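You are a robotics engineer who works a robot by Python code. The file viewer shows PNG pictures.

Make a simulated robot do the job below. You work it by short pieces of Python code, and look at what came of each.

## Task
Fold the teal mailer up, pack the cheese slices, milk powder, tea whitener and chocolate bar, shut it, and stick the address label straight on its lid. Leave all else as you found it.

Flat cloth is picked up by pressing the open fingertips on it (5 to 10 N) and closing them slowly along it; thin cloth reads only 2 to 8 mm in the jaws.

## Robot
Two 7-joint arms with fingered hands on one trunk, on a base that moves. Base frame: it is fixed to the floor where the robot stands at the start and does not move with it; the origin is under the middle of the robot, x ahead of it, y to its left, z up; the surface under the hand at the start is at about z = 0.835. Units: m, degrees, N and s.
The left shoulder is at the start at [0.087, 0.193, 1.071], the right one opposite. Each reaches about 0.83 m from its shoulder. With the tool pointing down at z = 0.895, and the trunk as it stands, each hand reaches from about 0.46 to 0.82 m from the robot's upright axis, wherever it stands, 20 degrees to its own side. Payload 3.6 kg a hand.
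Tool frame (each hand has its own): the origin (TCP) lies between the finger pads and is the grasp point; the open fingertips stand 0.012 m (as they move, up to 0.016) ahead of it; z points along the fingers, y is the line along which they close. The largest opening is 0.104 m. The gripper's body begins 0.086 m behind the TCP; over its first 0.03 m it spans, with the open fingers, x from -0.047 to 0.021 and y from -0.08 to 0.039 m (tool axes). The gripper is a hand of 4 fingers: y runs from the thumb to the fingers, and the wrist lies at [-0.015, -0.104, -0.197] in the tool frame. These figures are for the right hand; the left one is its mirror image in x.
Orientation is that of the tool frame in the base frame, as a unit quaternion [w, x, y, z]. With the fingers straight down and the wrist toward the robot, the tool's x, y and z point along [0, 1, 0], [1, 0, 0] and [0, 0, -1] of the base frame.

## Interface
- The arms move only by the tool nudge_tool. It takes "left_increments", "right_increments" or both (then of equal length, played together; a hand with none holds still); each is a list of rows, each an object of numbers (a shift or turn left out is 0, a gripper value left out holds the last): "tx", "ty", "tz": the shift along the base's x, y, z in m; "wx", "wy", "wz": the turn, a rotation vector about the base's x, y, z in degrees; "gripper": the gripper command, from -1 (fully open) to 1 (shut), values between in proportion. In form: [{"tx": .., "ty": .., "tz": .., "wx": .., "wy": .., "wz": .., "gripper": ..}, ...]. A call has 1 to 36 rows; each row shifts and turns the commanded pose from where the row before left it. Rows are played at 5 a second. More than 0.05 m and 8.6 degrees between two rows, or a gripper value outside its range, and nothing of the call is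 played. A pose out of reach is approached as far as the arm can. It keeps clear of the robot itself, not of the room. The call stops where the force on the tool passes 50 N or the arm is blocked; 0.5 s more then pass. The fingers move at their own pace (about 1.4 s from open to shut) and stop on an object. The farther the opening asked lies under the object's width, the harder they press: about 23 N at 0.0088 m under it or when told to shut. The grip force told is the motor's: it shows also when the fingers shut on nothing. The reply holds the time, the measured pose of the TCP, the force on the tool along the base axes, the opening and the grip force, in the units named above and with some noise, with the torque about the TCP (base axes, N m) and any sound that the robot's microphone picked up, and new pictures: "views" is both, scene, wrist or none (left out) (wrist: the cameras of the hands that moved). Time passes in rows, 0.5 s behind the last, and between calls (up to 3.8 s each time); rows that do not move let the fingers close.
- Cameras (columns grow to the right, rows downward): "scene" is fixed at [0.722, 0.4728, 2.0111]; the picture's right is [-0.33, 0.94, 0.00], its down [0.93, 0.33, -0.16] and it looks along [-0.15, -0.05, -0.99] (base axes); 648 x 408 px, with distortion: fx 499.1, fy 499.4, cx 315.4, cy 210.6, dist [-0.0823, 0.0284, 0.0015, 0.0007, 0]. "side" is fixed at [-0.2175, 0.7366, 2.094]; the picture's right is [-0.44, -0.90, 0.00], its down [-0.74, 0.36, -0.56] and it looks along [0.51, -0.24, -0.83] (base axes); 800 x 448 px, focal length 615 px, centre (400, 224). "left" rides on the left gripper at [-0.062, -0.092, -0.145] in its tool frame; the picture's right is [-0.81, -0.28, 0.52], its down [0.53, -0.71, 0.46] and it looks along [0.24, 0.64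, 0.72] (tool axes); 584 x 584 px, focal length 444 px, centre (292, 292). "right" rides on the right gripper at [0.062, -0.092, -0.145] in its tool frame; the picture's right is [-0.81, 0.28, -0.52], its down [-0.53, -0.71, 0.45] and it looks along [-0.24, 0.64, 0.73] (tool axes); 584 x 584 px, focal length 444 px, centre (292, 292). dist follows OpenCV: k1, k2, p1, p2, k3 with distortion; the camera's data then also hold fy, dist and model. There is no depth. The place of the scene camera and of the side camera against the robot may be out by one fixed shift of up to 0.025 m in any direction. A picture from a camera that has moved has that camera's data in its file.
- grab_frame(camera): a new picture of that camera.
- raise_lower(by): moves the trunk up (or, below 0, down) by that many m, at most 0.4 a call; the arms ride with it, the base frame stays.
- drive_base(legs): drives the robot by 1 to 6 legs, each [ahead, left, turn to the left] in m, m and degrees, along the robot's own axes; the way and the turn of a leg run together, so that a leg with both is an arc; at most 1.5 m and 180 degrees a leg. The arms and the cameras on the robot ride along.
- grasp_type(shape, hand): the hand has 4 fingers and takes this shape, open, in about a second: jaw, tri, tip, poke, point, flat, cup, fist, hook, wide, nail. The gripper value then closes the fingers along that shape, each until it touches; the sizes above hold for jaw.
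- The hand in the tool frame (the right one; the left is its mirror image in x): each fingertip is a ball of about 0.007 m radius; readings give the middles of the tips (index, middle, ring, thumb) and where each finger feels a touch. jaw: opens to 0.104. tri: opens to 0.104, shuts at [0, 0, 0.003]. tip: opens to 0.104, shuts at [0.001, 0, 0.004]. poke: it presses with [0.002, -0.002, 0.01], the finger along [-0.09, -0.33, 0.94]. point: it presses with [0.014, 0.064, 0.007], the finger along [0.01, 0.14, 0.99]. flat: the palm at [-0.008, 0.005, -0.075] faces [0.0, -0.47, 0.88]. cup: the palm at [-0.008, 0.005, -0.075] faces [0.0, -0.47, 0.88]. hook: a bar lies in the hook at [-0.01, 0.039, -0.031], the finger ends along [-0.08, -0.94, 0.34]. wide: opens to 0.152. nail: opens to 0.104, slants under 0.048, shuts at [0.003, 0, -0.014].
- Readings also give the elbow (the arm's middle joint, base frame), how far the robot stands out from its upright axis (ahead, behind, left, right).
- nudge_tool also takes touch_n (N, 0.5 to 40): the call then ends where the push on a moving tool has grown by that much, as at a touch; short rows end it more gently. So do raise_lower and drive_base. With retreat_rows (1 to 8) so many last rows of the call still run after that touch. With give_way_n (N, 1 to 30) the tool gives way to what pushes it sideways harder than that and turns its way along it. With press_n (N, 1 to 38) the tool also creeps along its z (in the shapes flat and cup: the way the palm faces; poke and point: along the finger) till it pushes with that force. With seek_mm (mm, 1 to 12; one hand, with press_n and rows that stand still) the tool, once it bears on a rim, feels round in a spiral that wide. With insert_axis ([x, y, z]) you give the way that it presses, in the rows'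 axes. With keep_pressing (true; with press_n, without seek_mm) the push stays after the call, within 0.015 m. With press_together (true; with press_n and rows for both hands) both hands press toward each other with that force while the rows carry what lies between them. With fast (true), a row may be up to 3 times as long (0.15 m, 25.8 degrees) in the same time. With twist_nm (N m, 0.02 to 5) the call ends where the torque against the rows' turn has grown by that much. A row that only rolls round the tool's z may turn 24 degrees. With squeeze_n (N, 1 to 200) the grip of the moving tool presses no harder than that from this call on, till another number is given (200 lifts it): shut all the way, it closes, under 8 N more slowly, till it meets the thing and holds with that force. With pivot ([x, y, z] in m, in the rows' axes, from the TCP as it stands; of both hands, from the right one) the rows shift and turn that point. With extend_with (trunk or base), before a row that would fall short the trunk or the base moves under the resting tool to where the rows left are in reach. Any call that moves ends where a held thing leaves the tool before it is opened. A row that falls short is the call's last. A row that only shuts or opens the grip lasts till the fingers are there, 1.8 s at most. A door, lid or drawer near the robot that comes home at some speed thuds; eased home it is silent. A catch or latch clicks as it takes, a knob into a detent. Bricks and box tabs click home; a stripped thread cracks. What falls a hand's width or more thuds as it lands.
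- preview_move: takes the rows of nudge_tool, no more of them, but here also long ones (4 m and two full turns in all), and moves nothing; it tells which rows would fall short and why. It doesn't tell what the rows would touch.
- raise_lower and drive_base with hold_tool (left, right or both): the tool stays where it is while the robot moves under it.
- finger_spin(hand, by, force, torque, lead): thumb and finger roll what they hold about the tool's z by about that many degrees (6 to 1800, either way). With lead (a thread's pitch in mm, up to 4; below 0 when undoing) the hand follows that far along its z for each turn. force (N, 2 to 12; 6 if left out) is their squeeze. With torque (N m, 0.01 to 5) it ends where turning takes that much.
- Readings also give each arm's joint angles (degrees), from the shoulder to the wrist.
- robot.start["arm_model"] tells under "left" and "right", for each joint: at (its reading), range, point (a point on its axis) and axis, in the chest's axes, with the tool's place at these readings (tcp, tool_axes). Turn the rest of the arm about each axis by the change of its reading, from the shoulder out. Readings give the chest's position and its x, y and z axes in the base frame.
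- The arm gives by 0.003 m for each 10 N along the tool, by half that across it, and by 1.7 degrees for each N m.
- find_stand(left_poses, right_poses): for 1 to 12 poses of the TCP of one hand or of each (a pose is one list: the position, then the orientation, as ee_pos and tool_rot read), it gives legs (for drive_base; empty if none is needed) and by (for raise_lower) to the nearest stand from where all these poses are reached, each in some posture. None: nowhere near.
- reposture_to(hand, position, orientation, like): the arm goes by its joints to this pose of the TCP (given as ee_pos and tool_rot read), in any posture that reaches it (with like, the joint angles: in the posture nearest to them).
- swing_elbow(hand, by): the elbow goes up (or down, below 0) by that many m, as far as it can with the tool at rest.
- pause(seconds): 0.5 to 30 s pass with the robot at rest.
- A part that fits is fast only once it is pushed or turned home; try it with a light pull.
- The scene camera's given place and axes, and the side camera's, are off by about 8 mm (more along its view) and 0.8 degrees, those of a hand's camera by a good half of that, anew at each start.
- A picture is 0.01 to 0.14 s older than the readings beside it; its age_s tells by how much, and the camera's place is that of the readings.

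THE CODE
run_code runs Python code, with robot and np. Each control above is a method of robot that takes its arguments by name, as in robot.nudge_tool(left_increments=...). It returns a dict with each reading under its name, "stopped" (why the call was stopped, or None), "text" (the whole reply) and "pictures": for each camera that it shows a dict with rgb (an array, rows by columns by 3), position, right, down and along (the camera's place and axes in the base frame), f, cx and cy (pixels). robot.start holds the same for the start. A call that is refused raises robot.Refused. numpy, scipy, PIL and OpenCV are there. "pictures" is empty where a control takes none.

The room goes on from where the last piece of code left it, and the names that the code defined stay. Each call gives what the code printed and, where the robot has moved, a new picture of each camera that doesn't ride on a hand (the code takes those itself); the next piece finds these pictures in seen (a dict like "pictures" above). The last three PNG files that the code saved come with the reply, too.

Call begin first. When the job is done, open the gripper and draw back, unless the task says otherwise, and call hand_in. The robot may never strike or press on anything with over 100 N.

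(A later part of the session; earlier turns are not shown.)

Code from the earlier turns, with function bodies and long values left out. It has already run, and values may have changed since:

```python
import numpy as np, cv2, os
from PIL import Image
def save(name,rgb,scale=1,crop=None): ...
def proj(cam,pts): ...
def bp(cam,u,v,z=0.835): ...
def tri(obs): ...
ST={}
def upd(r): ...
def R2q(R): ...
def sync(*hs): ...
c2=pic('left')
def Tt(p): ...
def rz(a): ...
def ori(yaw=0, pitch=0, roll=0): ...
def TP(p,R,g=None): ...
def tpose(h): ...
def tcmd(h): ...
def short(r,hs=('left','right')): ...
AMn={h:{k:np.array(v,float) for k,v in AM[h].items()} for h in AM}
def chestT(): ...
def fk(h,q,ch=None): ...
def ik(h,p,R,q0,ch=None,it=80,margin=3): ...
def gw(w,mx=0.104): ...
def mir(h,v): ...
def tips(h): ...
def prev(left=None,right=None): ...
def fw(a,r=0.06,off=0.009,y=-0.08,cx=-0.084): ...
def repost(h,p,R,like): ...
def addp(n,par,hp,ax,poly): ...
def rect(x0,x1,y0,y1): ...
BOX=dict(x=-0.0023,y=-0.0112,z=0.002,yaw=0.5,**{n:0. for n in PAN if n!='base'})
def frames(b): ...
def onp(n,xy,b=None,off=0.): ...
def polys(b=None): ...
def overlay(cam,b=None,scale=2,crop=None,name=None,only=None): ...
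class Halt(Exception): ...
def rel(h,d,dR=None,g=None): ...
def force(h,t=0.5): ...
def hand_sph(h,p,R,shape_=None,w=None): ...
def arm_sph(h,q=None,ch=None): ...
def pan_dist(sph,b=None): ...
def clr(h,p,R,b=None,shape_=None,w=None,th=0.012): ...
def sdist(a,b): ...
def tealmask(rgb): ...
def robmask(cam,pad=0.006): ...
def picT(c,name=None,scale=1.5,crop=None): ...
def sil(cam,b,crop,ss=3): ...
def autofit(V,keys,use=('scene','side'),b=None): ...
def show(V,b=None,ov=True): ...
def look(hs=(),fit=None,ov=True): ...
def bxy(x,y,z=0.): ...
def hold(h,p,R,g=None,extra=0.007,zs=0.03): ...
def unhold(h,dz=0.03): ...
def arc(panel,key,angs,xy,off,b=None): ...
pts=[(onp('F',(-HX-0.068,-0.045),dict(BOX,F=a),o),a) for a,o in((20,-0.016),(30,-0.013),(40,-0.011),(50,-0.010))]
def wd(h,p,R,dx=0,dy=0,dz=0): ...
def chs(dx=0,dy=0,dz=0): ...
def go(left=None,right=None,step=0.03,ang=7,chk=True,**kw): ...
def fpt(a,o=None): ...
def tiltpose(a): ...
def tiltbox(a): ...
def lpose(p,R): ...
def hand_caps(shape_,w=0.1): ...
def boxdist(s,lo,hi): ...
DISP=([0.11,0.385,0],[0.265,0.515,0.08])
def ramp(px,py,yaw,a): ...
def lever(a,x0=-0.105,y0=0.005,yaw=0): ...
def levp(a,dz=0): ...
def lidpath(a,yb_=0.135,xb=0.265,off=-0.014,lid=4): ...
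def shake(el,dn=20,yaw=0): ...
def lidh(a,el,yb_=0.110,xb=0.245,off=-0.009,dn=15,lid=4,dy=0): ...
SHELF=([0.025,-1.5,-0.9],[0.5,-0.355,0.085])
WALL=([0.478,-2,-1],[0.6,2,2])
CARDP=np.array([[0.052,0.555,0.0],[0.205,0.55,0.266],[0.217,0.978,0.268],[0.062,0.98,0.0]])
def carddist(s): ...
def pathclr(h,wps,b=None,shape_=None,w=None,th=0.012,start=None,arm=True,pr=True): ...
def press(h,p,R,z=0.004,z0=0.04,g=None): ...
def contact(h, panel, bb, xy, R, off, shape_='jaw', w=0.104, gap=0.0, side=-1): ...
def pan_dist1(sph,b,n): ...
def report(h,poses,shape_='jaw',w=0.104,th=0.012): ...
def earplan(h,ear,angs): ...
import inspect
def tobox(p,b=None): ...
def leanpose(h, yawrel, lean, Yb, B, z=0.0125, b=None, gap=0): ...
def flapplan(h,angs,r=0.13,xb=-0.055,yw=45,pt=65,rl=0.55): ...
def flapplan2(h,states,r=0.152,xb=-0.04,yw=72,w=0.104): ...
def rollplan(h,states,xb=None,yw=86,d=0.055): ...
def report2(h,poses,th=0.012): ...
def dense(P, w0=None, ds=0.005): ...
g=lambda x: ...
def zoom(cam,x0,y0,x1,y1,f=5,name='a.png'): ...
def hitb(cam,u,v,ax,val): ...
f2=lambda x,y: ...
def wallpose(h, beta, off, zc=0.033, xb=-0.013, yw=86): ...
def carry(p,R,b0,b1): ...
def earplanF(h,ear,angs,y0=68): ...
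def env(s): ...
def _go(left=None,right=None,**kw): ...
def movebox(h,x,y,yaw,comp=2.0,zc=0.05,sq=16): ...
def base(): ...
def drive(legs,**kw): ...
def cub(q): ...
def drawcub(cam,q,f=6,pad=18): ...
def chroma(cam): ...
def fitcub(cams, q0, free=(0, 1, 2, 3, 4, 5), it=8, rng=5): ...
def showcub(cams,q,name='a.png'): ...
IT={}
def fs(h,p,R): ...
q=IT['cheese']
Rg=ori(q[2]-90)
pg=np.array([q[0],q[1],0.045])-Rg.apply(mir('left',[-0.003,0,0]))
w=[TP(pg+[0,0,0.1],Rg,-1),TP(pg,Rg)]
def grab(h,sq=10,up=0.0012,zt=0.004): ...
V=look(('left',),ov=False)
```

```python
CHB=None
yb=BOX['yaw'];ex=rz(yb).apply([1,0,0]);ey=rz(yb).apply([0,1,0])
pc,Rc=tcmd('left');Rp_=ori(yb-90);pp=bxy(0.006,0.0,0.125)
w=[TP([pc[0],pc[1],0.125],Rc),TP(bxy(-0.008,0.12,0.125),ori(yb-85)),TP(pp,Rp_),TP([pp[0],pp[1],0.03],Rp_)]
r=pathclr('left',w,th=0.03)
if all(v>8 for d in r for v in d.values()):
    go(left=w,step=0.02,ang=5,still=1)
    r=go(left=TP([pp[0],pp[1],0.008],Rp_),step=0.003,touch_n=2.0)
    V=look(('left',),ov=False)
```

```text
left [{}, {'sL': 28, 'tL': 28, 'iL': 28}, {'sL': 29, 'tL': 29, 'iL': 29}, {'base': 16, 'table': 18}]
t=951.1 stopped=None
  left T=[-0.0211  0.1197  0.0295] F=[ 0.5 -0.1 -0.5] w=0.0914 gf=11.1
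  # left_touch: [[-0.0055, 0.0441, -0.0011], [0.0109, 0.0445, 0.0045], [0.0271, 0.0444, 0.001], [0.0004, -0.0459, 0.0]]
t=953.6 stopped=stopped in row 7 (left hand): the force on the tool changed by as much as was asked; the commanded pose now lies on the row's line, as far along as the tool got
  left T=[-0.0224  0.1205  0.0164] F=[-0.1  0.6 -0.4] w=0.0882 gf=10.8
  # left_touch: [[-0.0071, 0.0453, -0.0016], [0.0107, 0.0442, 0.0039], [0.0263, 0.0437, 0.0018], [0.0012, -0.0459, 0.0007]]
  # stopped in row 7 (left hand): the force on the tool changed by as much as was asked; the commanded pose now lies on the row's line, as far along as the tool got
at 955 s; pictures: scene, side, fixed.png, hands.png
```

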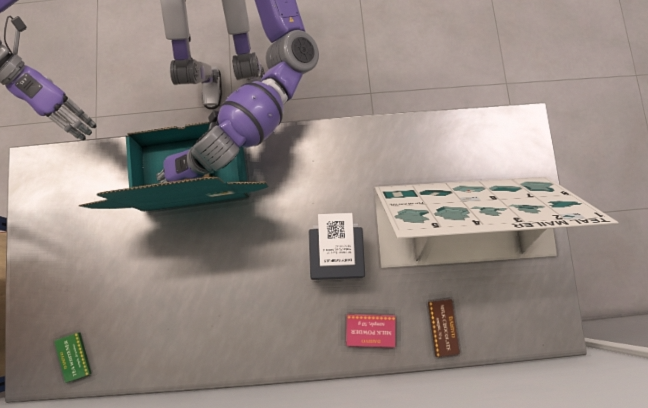

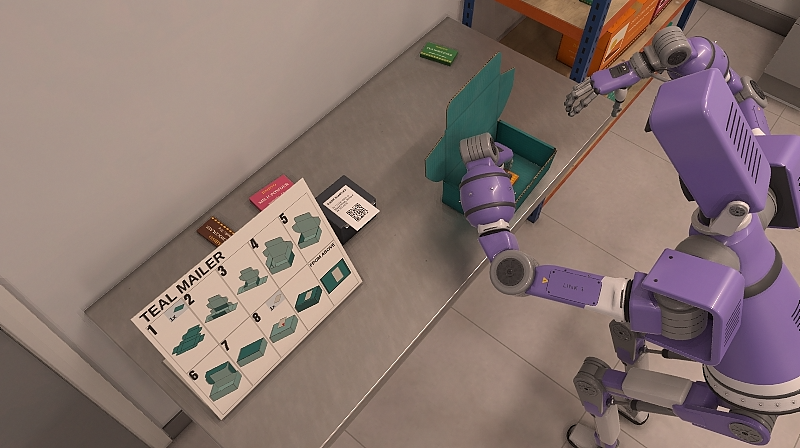

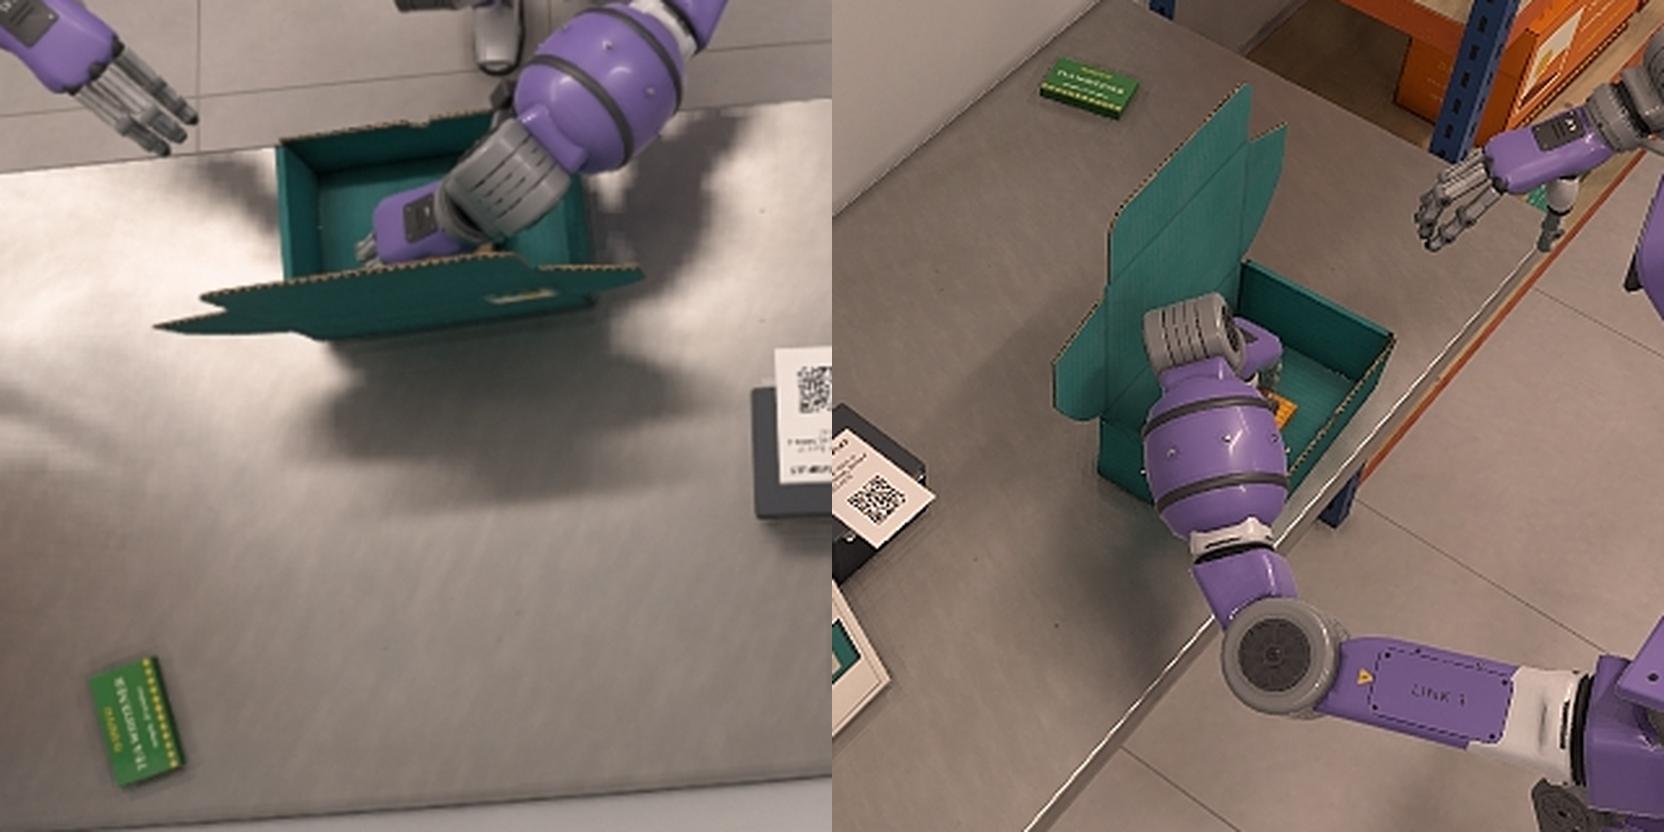

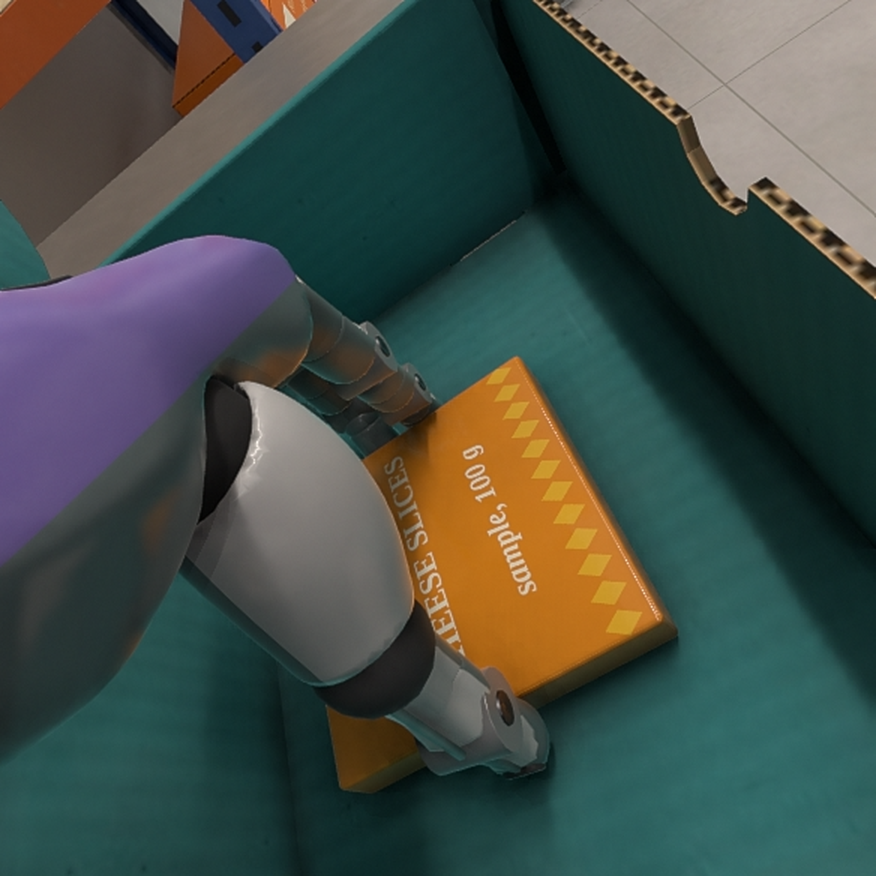

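```python
go(left=rel('left',[0,0,0],g=-1),still=3,squeeze_n=200)
go(left=rel('left',[0,0,0.115]),step=0.02,quiet=True)
V=look(('left',),fit=['x','y','yaw'])
print(AMn['right']['range'].T.round(0))
p,R=wallpose('left',0,0.005,zc=0.05,yw=90,xb=-0.005)
p2,R2=carry(p,R,BOX,dict(BOX,x=-0.035,y=-0.04,yaw=-2));print(p2,wd('left',p2,R2))
prev(left=[TP(p+[0,0,0.065],R),TP(p,R),TP(p2,R2)]);print(tpose('right')[0])
```

```text
t=959.5 stopped=None
  left T=[-0.0224  0.1205  0.0164] F=[ 0.1 -0.2 -0.1] w=0.0988 gf=0.0
{'x': -0.0285, 'y': 0.1219, 'yaw': 3.083}
[[ -66.  -23. -147.    2. -164. -115. -172.]
 [ 170.  147.  147.  144.  164.  115.  172.]]
[-0.03561707  0.08559805  0.052     ] (0.524, array([-0.02,  0.19,  0.25]))
every row is in reach
[-0.14006882 -0.09191619  0.1671    ]
at 965 s; pictures: scene, side, fixed.png, hands.png
```

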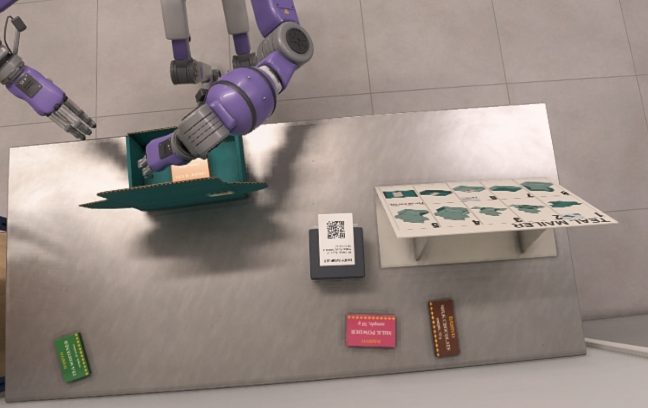

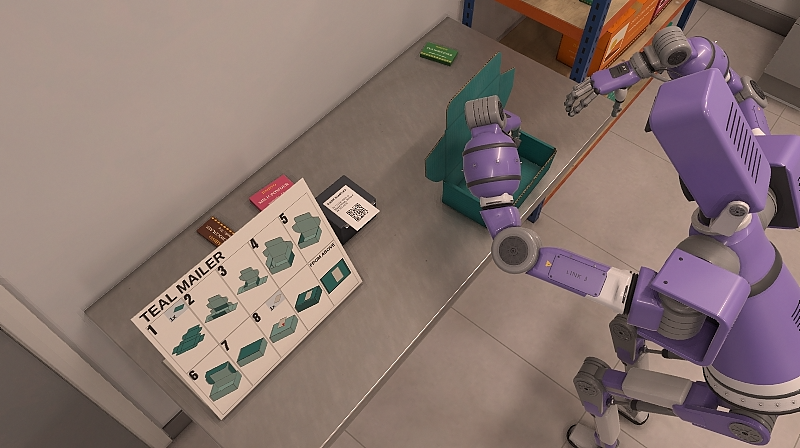

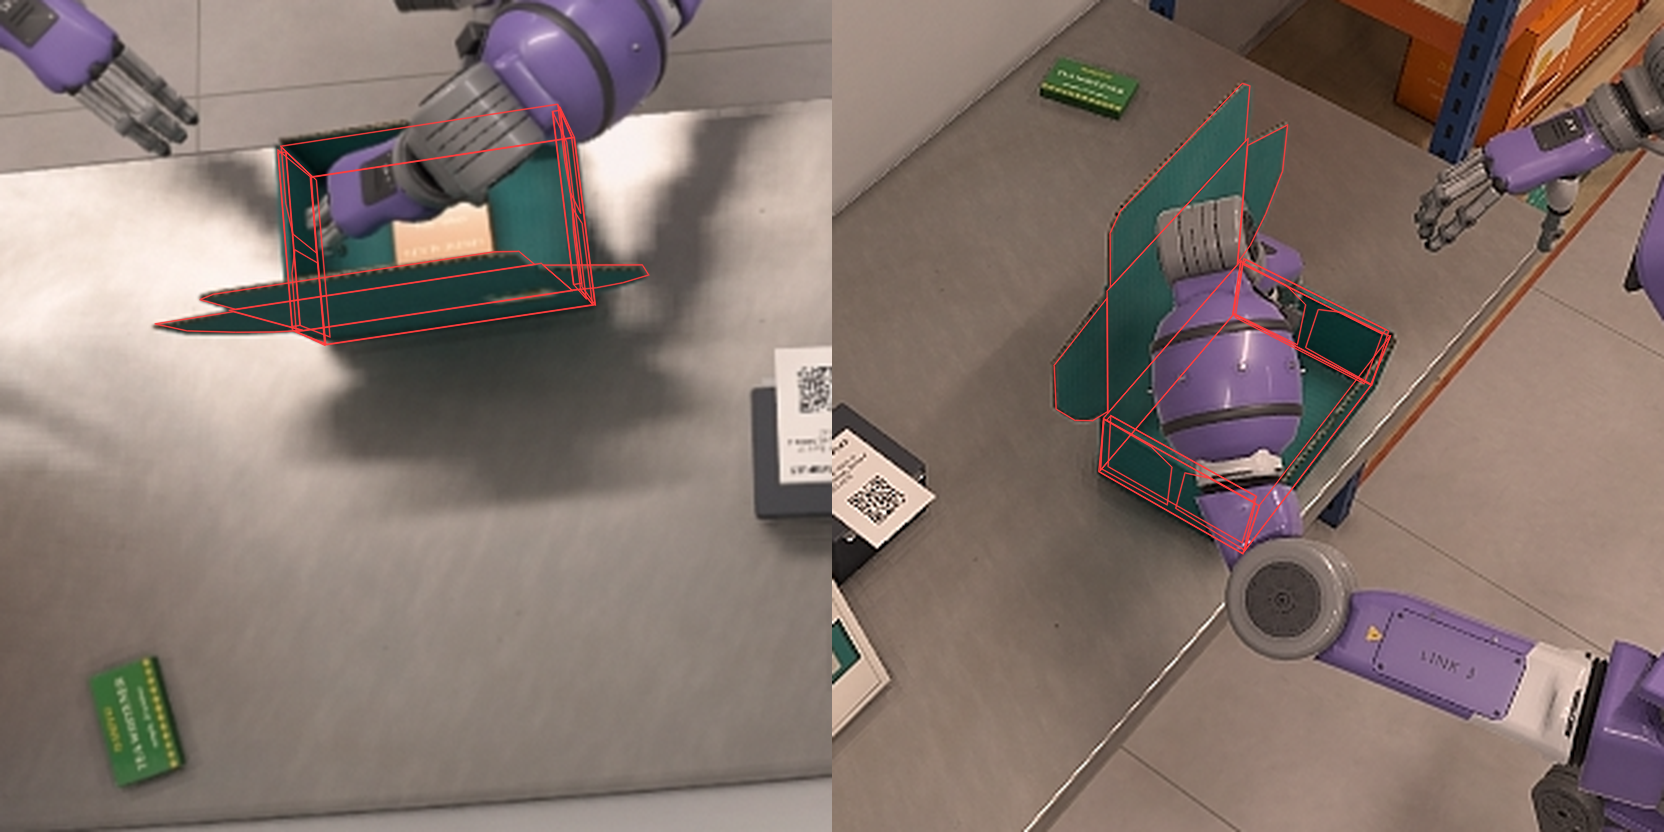

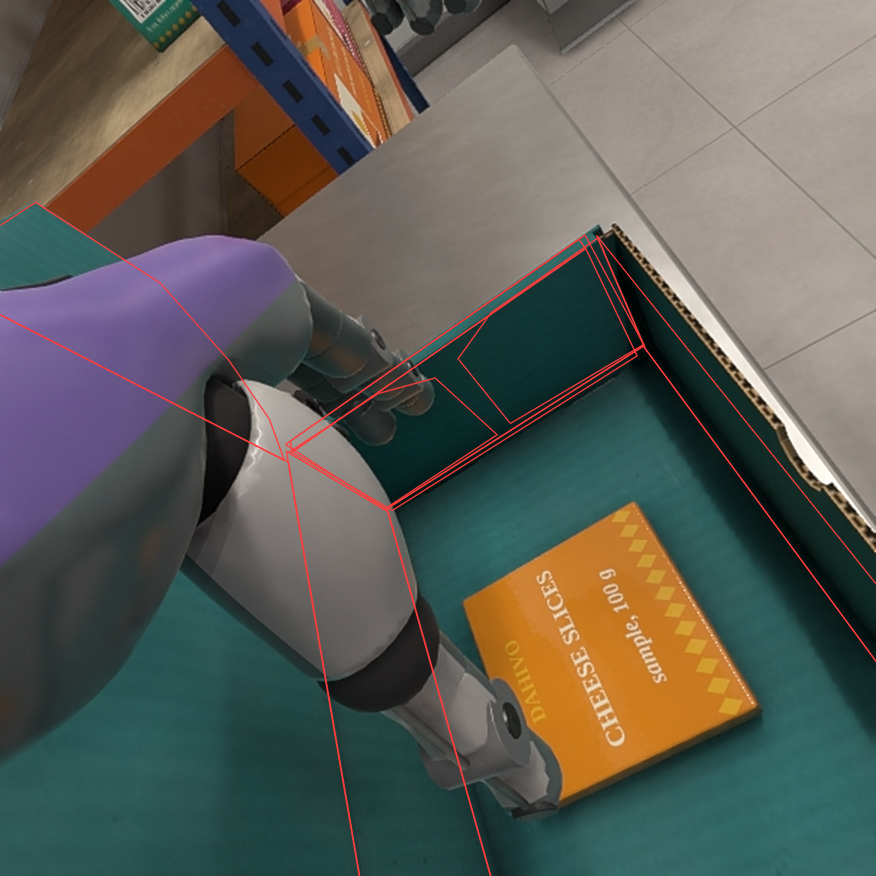

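```python
movebox('left',-0.035,-0.04,0,comp=3)
def RB(d,R):
    # pose given in the robot's own frame (ahead, left, z)
    b,hd=base();return np.r_[b,0]+rz(hd).apply(d),rz(hd)*R
def armclr(h,th=0.08,q=None,ch=None):
    s=arm_sph(h,q,ch);d={k:v[0] for k,v in pan_dist(s).items()};d.update(env(s))
    if q is None:
        sh=hand_sph(h,*tpose(h));d2={'h_'+k:v[0] for k,v in pan_dist(sh).items()};d2.update({'h_'+k:v for k,v in env(sh).items()});d.update(d2)
    return {k:round(v*1000) for k,v in d.items() if v<th}
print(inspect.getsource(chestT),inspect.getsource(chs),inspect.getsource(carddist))
go(left=[TP([-0.16,0.2,0.16],ori(-60,0),-1),TP(*RB([0.26,0.37,0.14],ori(-35,0)))],step=0.035)
print(Tt(ST['left_elbow']).round(3),ST['left_joint angles'],ST['stands out'])
V=look((),fit=['x','y','yaw'])
```

```text
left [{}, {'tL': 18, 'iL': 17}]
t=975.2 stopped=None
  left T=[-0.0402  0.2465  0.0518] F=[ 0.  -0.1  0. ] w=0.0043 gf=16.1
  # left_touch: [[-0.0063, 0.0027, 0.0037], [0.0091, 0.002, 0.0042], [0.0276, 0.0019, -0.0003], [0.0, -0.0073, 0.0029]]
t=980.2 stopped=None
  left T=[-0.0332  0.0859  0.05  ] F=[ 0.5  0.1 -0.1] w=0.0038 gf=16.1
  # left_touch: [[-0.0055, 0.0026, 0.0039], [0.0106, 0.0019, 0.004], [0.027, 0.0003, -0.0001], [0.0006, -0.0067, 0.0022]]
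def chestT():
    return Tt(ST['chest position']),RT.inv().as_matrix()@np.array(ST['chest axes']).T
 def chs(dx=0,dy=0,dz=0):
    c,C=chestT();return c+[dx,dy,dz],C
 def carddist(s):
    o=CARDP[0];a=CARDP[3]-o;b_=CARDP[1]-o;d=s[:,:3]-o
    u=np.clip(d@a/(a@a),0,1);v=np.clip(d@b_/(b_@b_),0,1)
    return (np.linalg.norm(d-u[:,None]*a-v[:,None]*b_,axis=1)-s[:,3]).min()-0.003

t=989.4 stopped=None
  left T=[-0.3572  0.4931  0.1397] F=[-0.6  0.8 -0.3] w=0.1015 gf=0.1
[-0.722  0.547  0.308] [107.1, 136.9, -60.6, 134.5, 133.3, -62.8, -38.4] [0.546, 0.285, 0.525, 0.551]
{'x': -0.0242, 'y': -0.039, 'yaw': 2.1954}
at 991 s; pictures: scene, side, fixed.png
```

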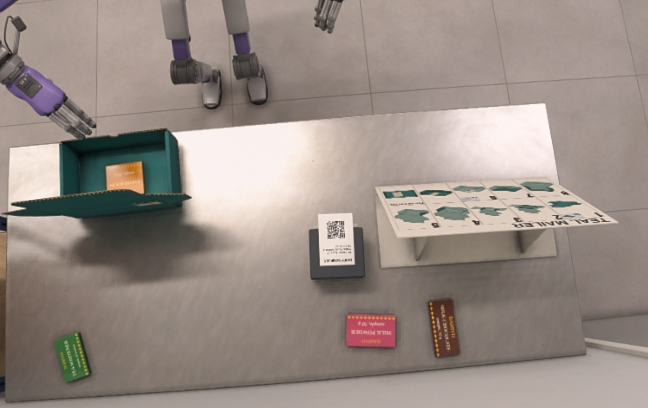

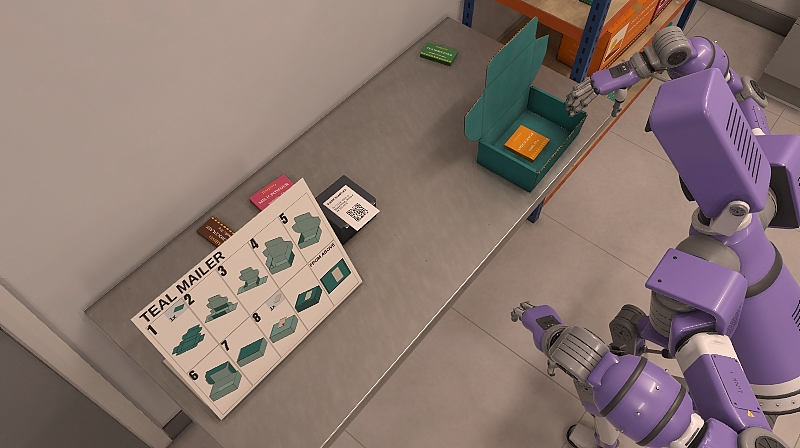

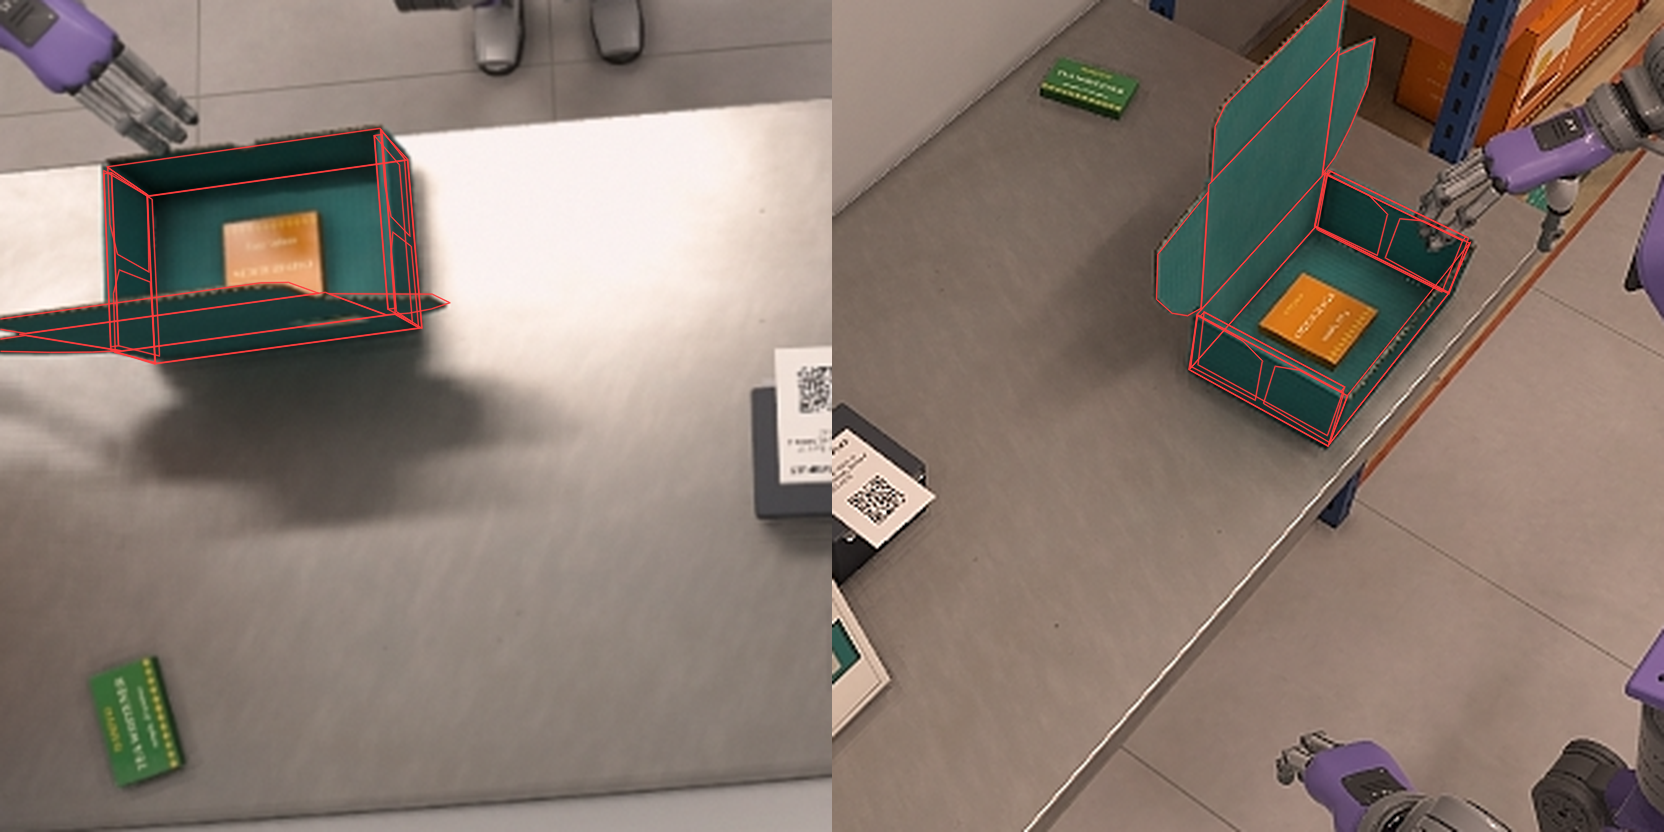

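```python
go(left=TP([-0.31,0.48,-0.08],ori(-15,35)),step=0.04,still=1)
c1=picT('left')
go(left=TP([-0.31,0.48,-0.08],ori(25,35)),step=0.04,still=1)
c2=picT('left')
def mark(cam,pts,sc=1.4):
    im=cv2.resize(cam['rgb'],None,fx=sc,fy=sc).copy()
    for n,p in pts.items():
        if (np.array(p)-cam['position'])@cam['along']>0.05:
            u=proj(cam,np.array([p]))[0]*sc;cv2.circle(im,tuple(u.astype(int)),4,(255,255,0),-1);cv2.putText(im,n,tuple(u.astype(int)+5),0,0.45,(255,255,0),1)
    return im
pts={'f%.1f'%y:[-0.136,y,-0.835] for y in np.arange(-0.3,1.05,0.3)};pts.update({'b%.1f'%y:[0.48,y,-0.835] for y in np.arange(-0.3,1.05,0.3)});pts.update({'k%.1f'%y:[-0.10,y,-0.3] for y in (0.0,0.2,0.4,0.6)})
Image.fromarray(np.hstack([mark(c1,pts),mark(c2,pts)])).save('a.png')
go(left=TP(*RB([0.26,0.37,0.14],ori(-35,0))),step=0.04);print(ST['left_joint angles'])
```

```text
t=994.9 stopped=None
  left T=[-0.3088  0.4803 -0.0822] F=[ 0.1 -0.8 -0.3] w=0.1015 gf=0.0
PREVIEW (6 rows): left hand would fall short: row 2, 3, 4, 5, 6 (row 2: joint 2, 5 at its end (1 is at the shoulder); short by 0.001 m and 6.0 degrees; the last pose is in reach with the trunk moved by 0.05 m; with extend_with the robot looks for a place from which the rows are in reach)
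Traceback (most recent call last):
  File "code132", line 3, in <module>
    go(left=TP([-0.31,0.48,-0.08],ori(25,35)),step=0.04,still=1)
    ~~^^^^^^^^^^^^^^^^^^^^^^^^^^^^^^^^^^^^^^^^^^^^^^^^^^^^^^^^^^
  File "code33", line 10, in go
    print('PREVIEW (%d rows):'%n,'\n'.join(l for l in t.split('\n') if 'fingertips at' not in l));raise Halt()
                                                                                                  ^^^^^^^^^^^^
Halt
at 996 s; pictures: scene, side
```

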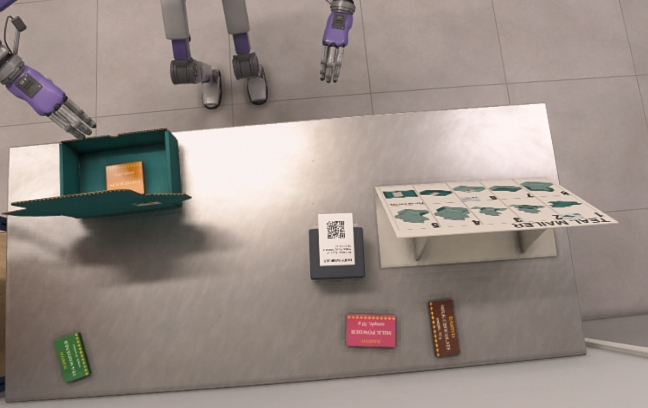

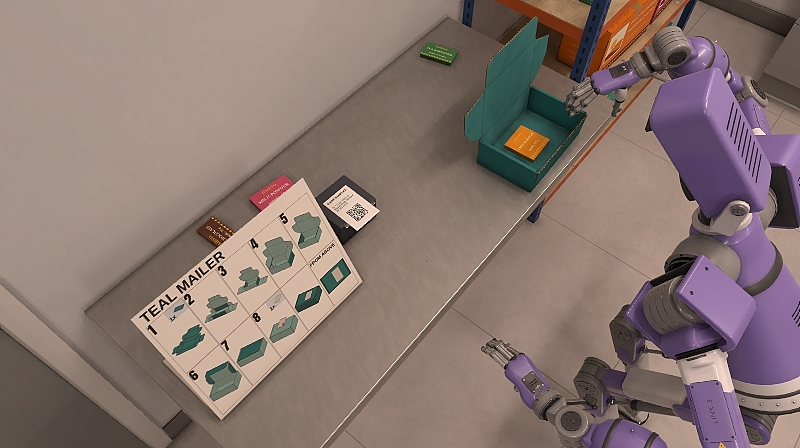

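```python
def mark(cam,pts,sc=1.4):
    im=cv2.resize(cam['rgb'],None,fx=sc,fy=sc).copy()
    for n,p in pts.items():
        if (np.array(p)-cam['position'])@cam['along']>0.05:
            u=proj(cam,np.array([p]))[0]*sc
            if np.abs(u).max()<5000: cv2.circle(im,tuple(u.astype(int)),4,(255,255,0),-1);cv2.putText(im,n,tuple(u.astype(int)+5),0,0.45,(255,255,0),1)
    return im
pts={'f%.1f'%y:[-0.136,y,-0.835] for y in np.arange(-0.3,1.05,0.3)};pts.update({'b%.1f'%y:[0.48,y,-0.835] for y in np.arange(-0.3,1.05,0.3)});pts.update({'k%.1f'%y:[-0.10,y,-0.3] for y in (0.0,0.2,0.4,0.6)})
go(left=TP([-0.29,0.48,-0.08],ori(-55,30)),step=0.04,still=1)
c2=picT('left')
Image.fromarray(np.hstack([mark(c1,pts),mark(c2,pts)])).save('a.png')
go(left=TP(*RB([0.26,0.37,0.14],ori(-35,0))),step=0.04);print(ST['left_joint angles'])
```

```text
t=1000.0 stopped=None
  left T=[-0.2893  0.4811 -0.0802] F=[-0.3  0.6 -0.4] w=0.1015 gf=0.1
t=1003.7 stopped=None
  left T=[-0.355   0.4918  0.1406] F=[ 0.3 -0.4  0.3] w=0.1015 gf=0.0
[108.9, 135.6, -59.9, 134.3, 132.3, -64.8, -36.1]
at 1004 s; pictures: scene, side, a.png
```

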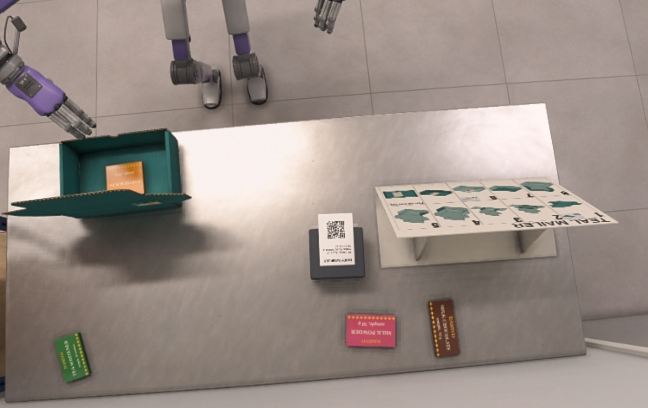

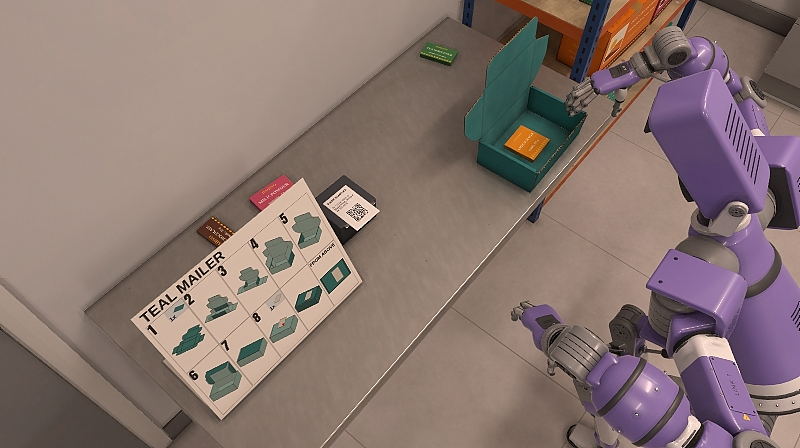

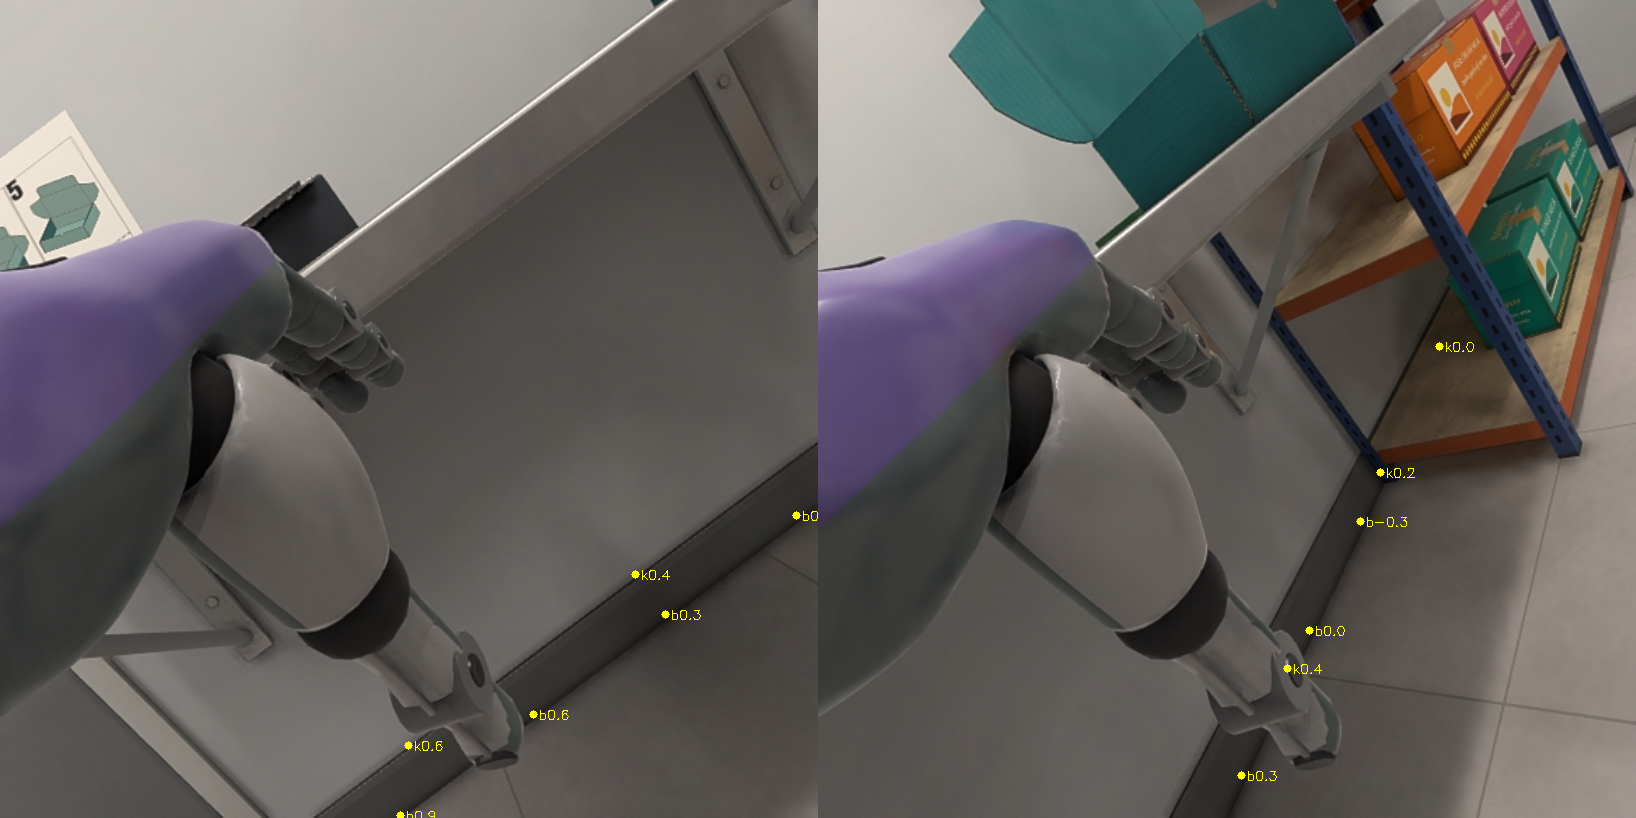

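```python
b,hd=base();drive([[0,0.43-b[1],0]])
qm=IT['milk'];Rg=ori(qm[2])
w=[TP(*RB([0.64,-0.07,0.135],Rg),gw(0.096))]
pathclr('right',w,th=0.05)
go(right=w,step=0.035,still=2)
print(Tt(ST['right_elbow']).round(3),ST['right_joint angles'],armclr('right'))
q=ST['right_joint angles'];b,hd=base();dx=-0.305-b[0]
for f in(0.3,0.6,1): print('drive',f,armclr('right',0.1,q,chs(dx*f)),armclr('left',0.1,ST['left_joint angles'],chs(dx*f)))
for p in([0.36,0.40,0.125],[0.38,0.46,0.11],[0.384,0.51,0.08],[0.384,0.51,0.012]):
    q,e=ik('right',p,Rg,q,chs(dx));print(p,q.round(0),round(e,4),fk('right',q,chs(dx))[2][3].round(3),armclr('right',0.1,q,chs(dx)),{k:round(v*1000) for k,v in env(hand_sph('right',np.array(p),Rg,'jaw',0.096)).items() if v<0.08})
```

```text
stopped None base (array([-0.61008434,  0.42869849]), -0.10000000000000142) ['stands out: [0.546, 0.285, 0.527, 0.552]']
right [{}]
t=1012.4 stopped=None
  right T=[0.0309 0.3579 0.1359] F=[ 0.4  0.4 -0. ] w=0.0939 gf=0.1
[-0.224  0.154  0.194] [114.1, 19.4, -54.5, 86.5, 41.7, -101.9, 53.7] {'h_disp': 57}
drive 0.3 {'F': 75, 'eFL': 76, 'sL': 72, 'tL': 73, 'iL': 77} {}
drive 0.6 {'F': 87, 'lid': 71, 'tuck': 87, 'eFL': 75, 'eBL': 81, 'sL': 69, 'tL': 69, 'iL': 73, 'wL': 40} {}
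drive 1 {'B': 72, 'lid': 15, 'tuck': 35, 'eBL': 73, 'sL': 70, 'tL': 70, 'iL': 74, 'wL': -45} {}
[0.36, 0.4, 0.125] [133.  17. -86.  75.  63. -83.  65.] 0.0001 [0.082 0.17  0.277] {'lid': 39, 'tuck': 37, 'wL': 14} {'wall': 49, 'disp': 51, 'card': 77}
[0.38, 0.46, 0.11] [131.   4. -85.  60.  60. -81.  63.] 0.0001 [0.09  0.239 0.266] {'wL': 45, 'card': 70} {'wall': 29, 'disp': 59, 'card': 56}
[0.384, 0.51, 0.08] [128.  -6. -86.  48.  57. -77.  63.] 0.0 [0.086 0.294 0.25 ] {'wL': 83, 'card': 32} {'wall': 25, 'disp': 57, 'card': 47}
[0.384, 0.51, 0.012] [120.  -5. -86.  49.  50. -74.  66.] 0.0 [0.086 0.292 0.209] {'wL': 76, 'disp': 67, 'card': 44} {'wall': 25, 'disp': 53, 'card': 63}
at 1012 s; pictures: scene, side
```

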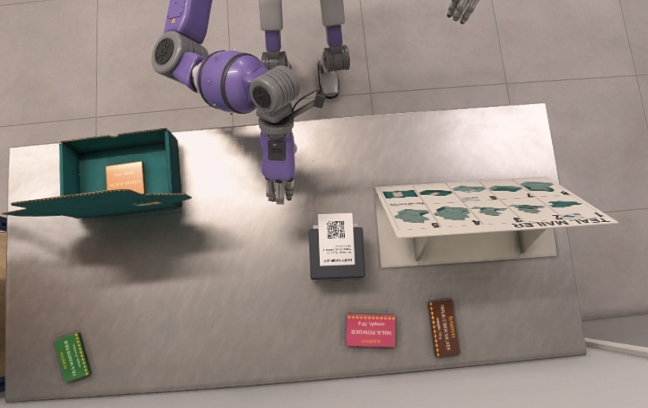

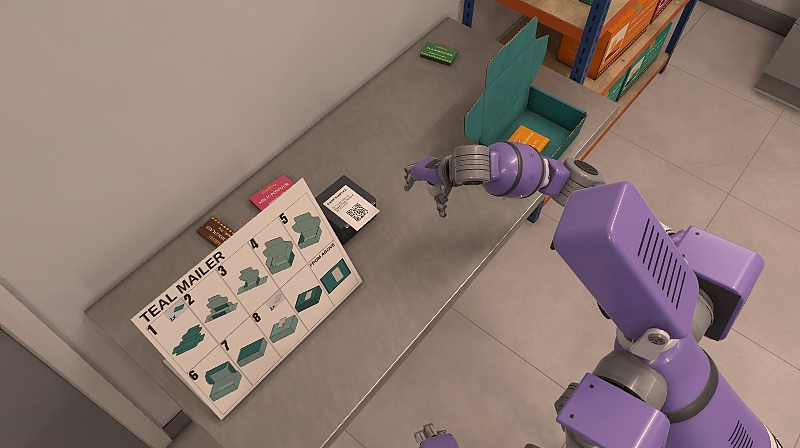

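```python
b,hd=base()
go(right=TP([b[0]+0.688,0.418,0.12],ori(-3)),step=0.02,still=1)
r=upd(robot.swing_elbow(hand='right',by=0.12));sync('right');short(r,['right'])
print(Tt(ST['right_elbow']).round(3),ST['right_joint angles'],armclr('right'),base())
q=ST['right_joint angles'];b,hd=base();dx=-0.305-b[0];pc,Rc=tpose('right')
for f in(0.2,0.4,0.6,0.8,1): print('drive',f,armclr('right',0.07,q,chs(dx*f)),{k:round(v*1000) for k,v in env(hand_sph('right',pc+[dx*f,0,0],Rc)).items() if v<0.07})
```

```text
t=1013.8 stopped=None
  right T=[0.078  0.4186 0.1209] F=[ 1.  -0.6 -0.3] w=0.0939 gf=0.1
t=1015.5 stopped=None
  right T=[0.0778 0.4192 0.12  ] F=[-0.2 -1.  -0.2] w=0.0939 gf=0.1
[-0.227  0.203  0.328] [144.5, 10.9, -108.4, 66.0, 81.4, -65.2, 62.1] {'h_disp': 29} (array([-0.61009045,  0.42892202]), -0.10000000000000142)
drive 0.2 {} {'disp': 29}
drive 0.4 {} {'disp': 29}
drive 0.6 {} {'disp': 30, 'card': 49}
drive 0.8 {} {'disp': 30, 'card': 43}
drive 1 {'wL': 67} {'wall': 27, 'disp': 67}
at 1015 s; pictures: scene, side
```

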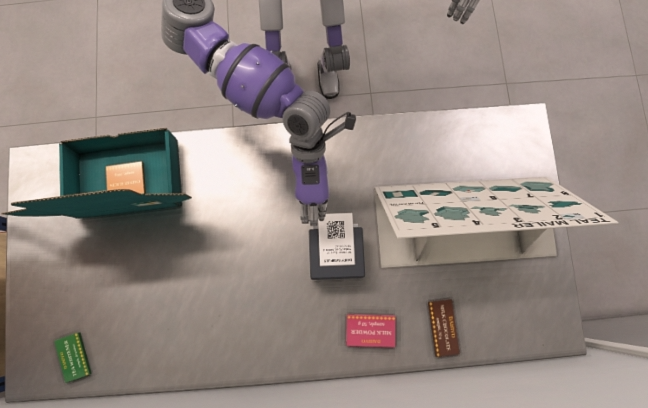

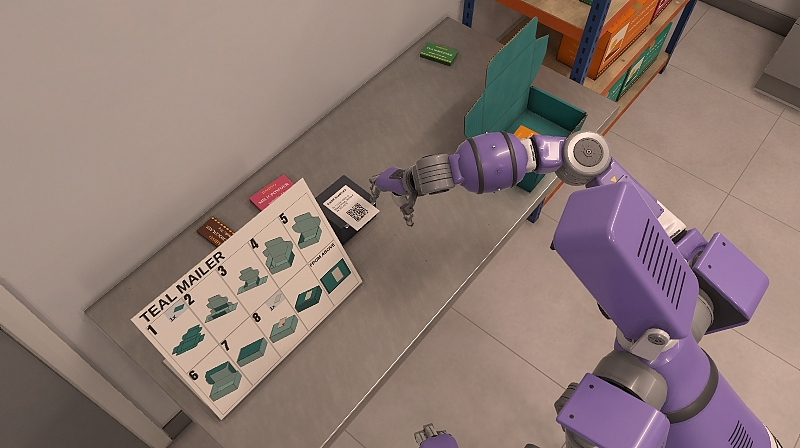

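```python
drive([[0.15,0,0]])
print(armclr('right'),armclr('left'),tpose('right')[0].round(3))
c=picT('right');save('a.png',c['rgb'],1.3)
```

```text
stopped None base (array([-0.46526366,  0.42692883]), -0.1999999999999993) ['stands out: [0.766, 0.285, 0.528, 0.3]']
{'h_disp': 31, 'h_card': 67} {} [0.228 0.419 0.121]
at 1017 s; pictures: scene, side, a.png
```

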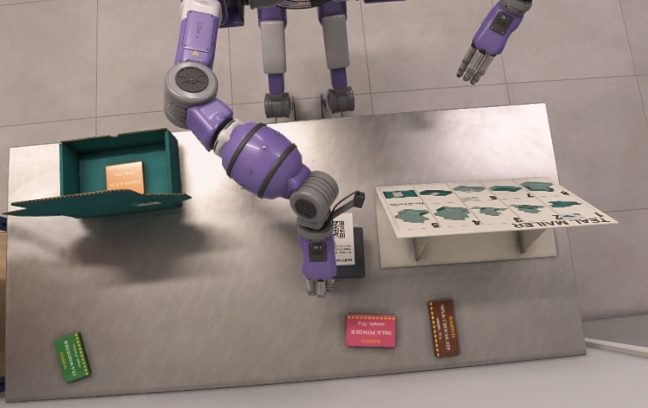

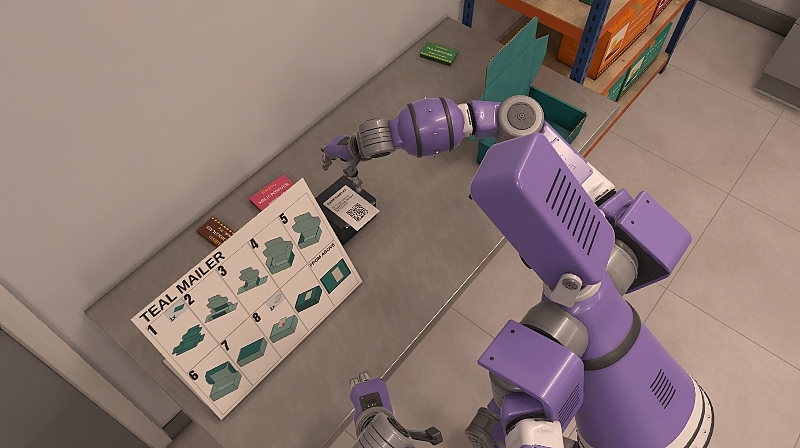

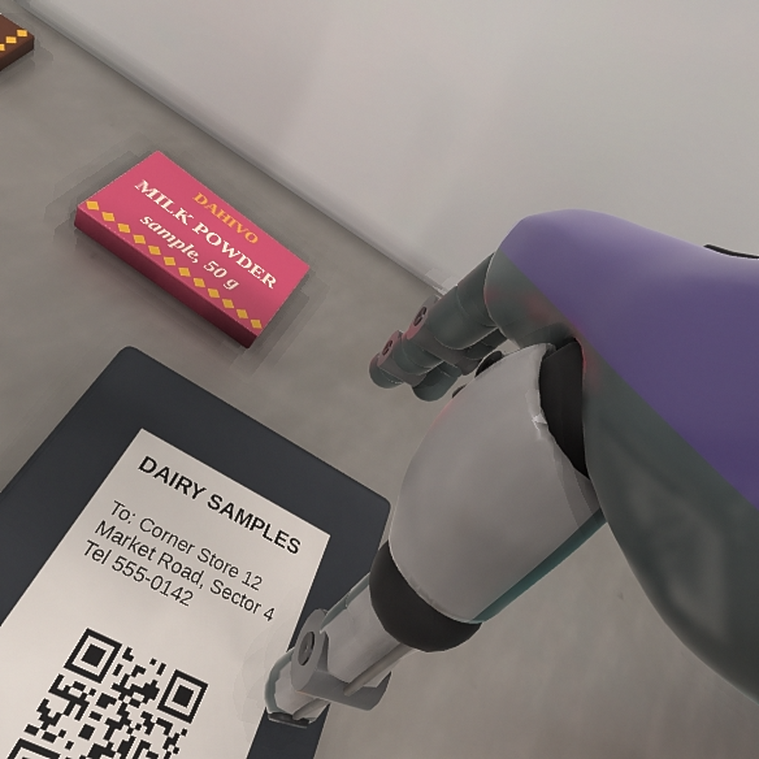

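```python
CL1=c
print([bp(c,u/1.3,v/1.3,0.001).round(3) for u,v in((100,75),(300,205),(400,270))])
IT['milk']=fitcub([V['scene'],c],IT['milk'],rng=4);showcub([c],IT['milk'])
drive([[0.145,0,0]])
print(armclr('right'),armclr('left'),tpose('right')[0].round(3))
```

```text
[array([0.465, 0.62 , 0.001]), array([0.469, 0.476, 0.001]), array([0.471, 0.391, 0.001])]
[ 0.3844  0.512  -6.8426  0.0711  0.1122  0.0081] 78 med px 0.21
stopped None base (array([-0.3174959 ,  0.42863977]), 0.0) ['stands out: [0.767, 0.285, 0.528, 0.3]']
{'tuck': 71, 'wL': 69, 'h_wall': 38, 'h_disp': 58, 'h_card': 72} {} [0.373 0.419 0.12 ]
at 1019 s; pictures: scene, side, a.png
```

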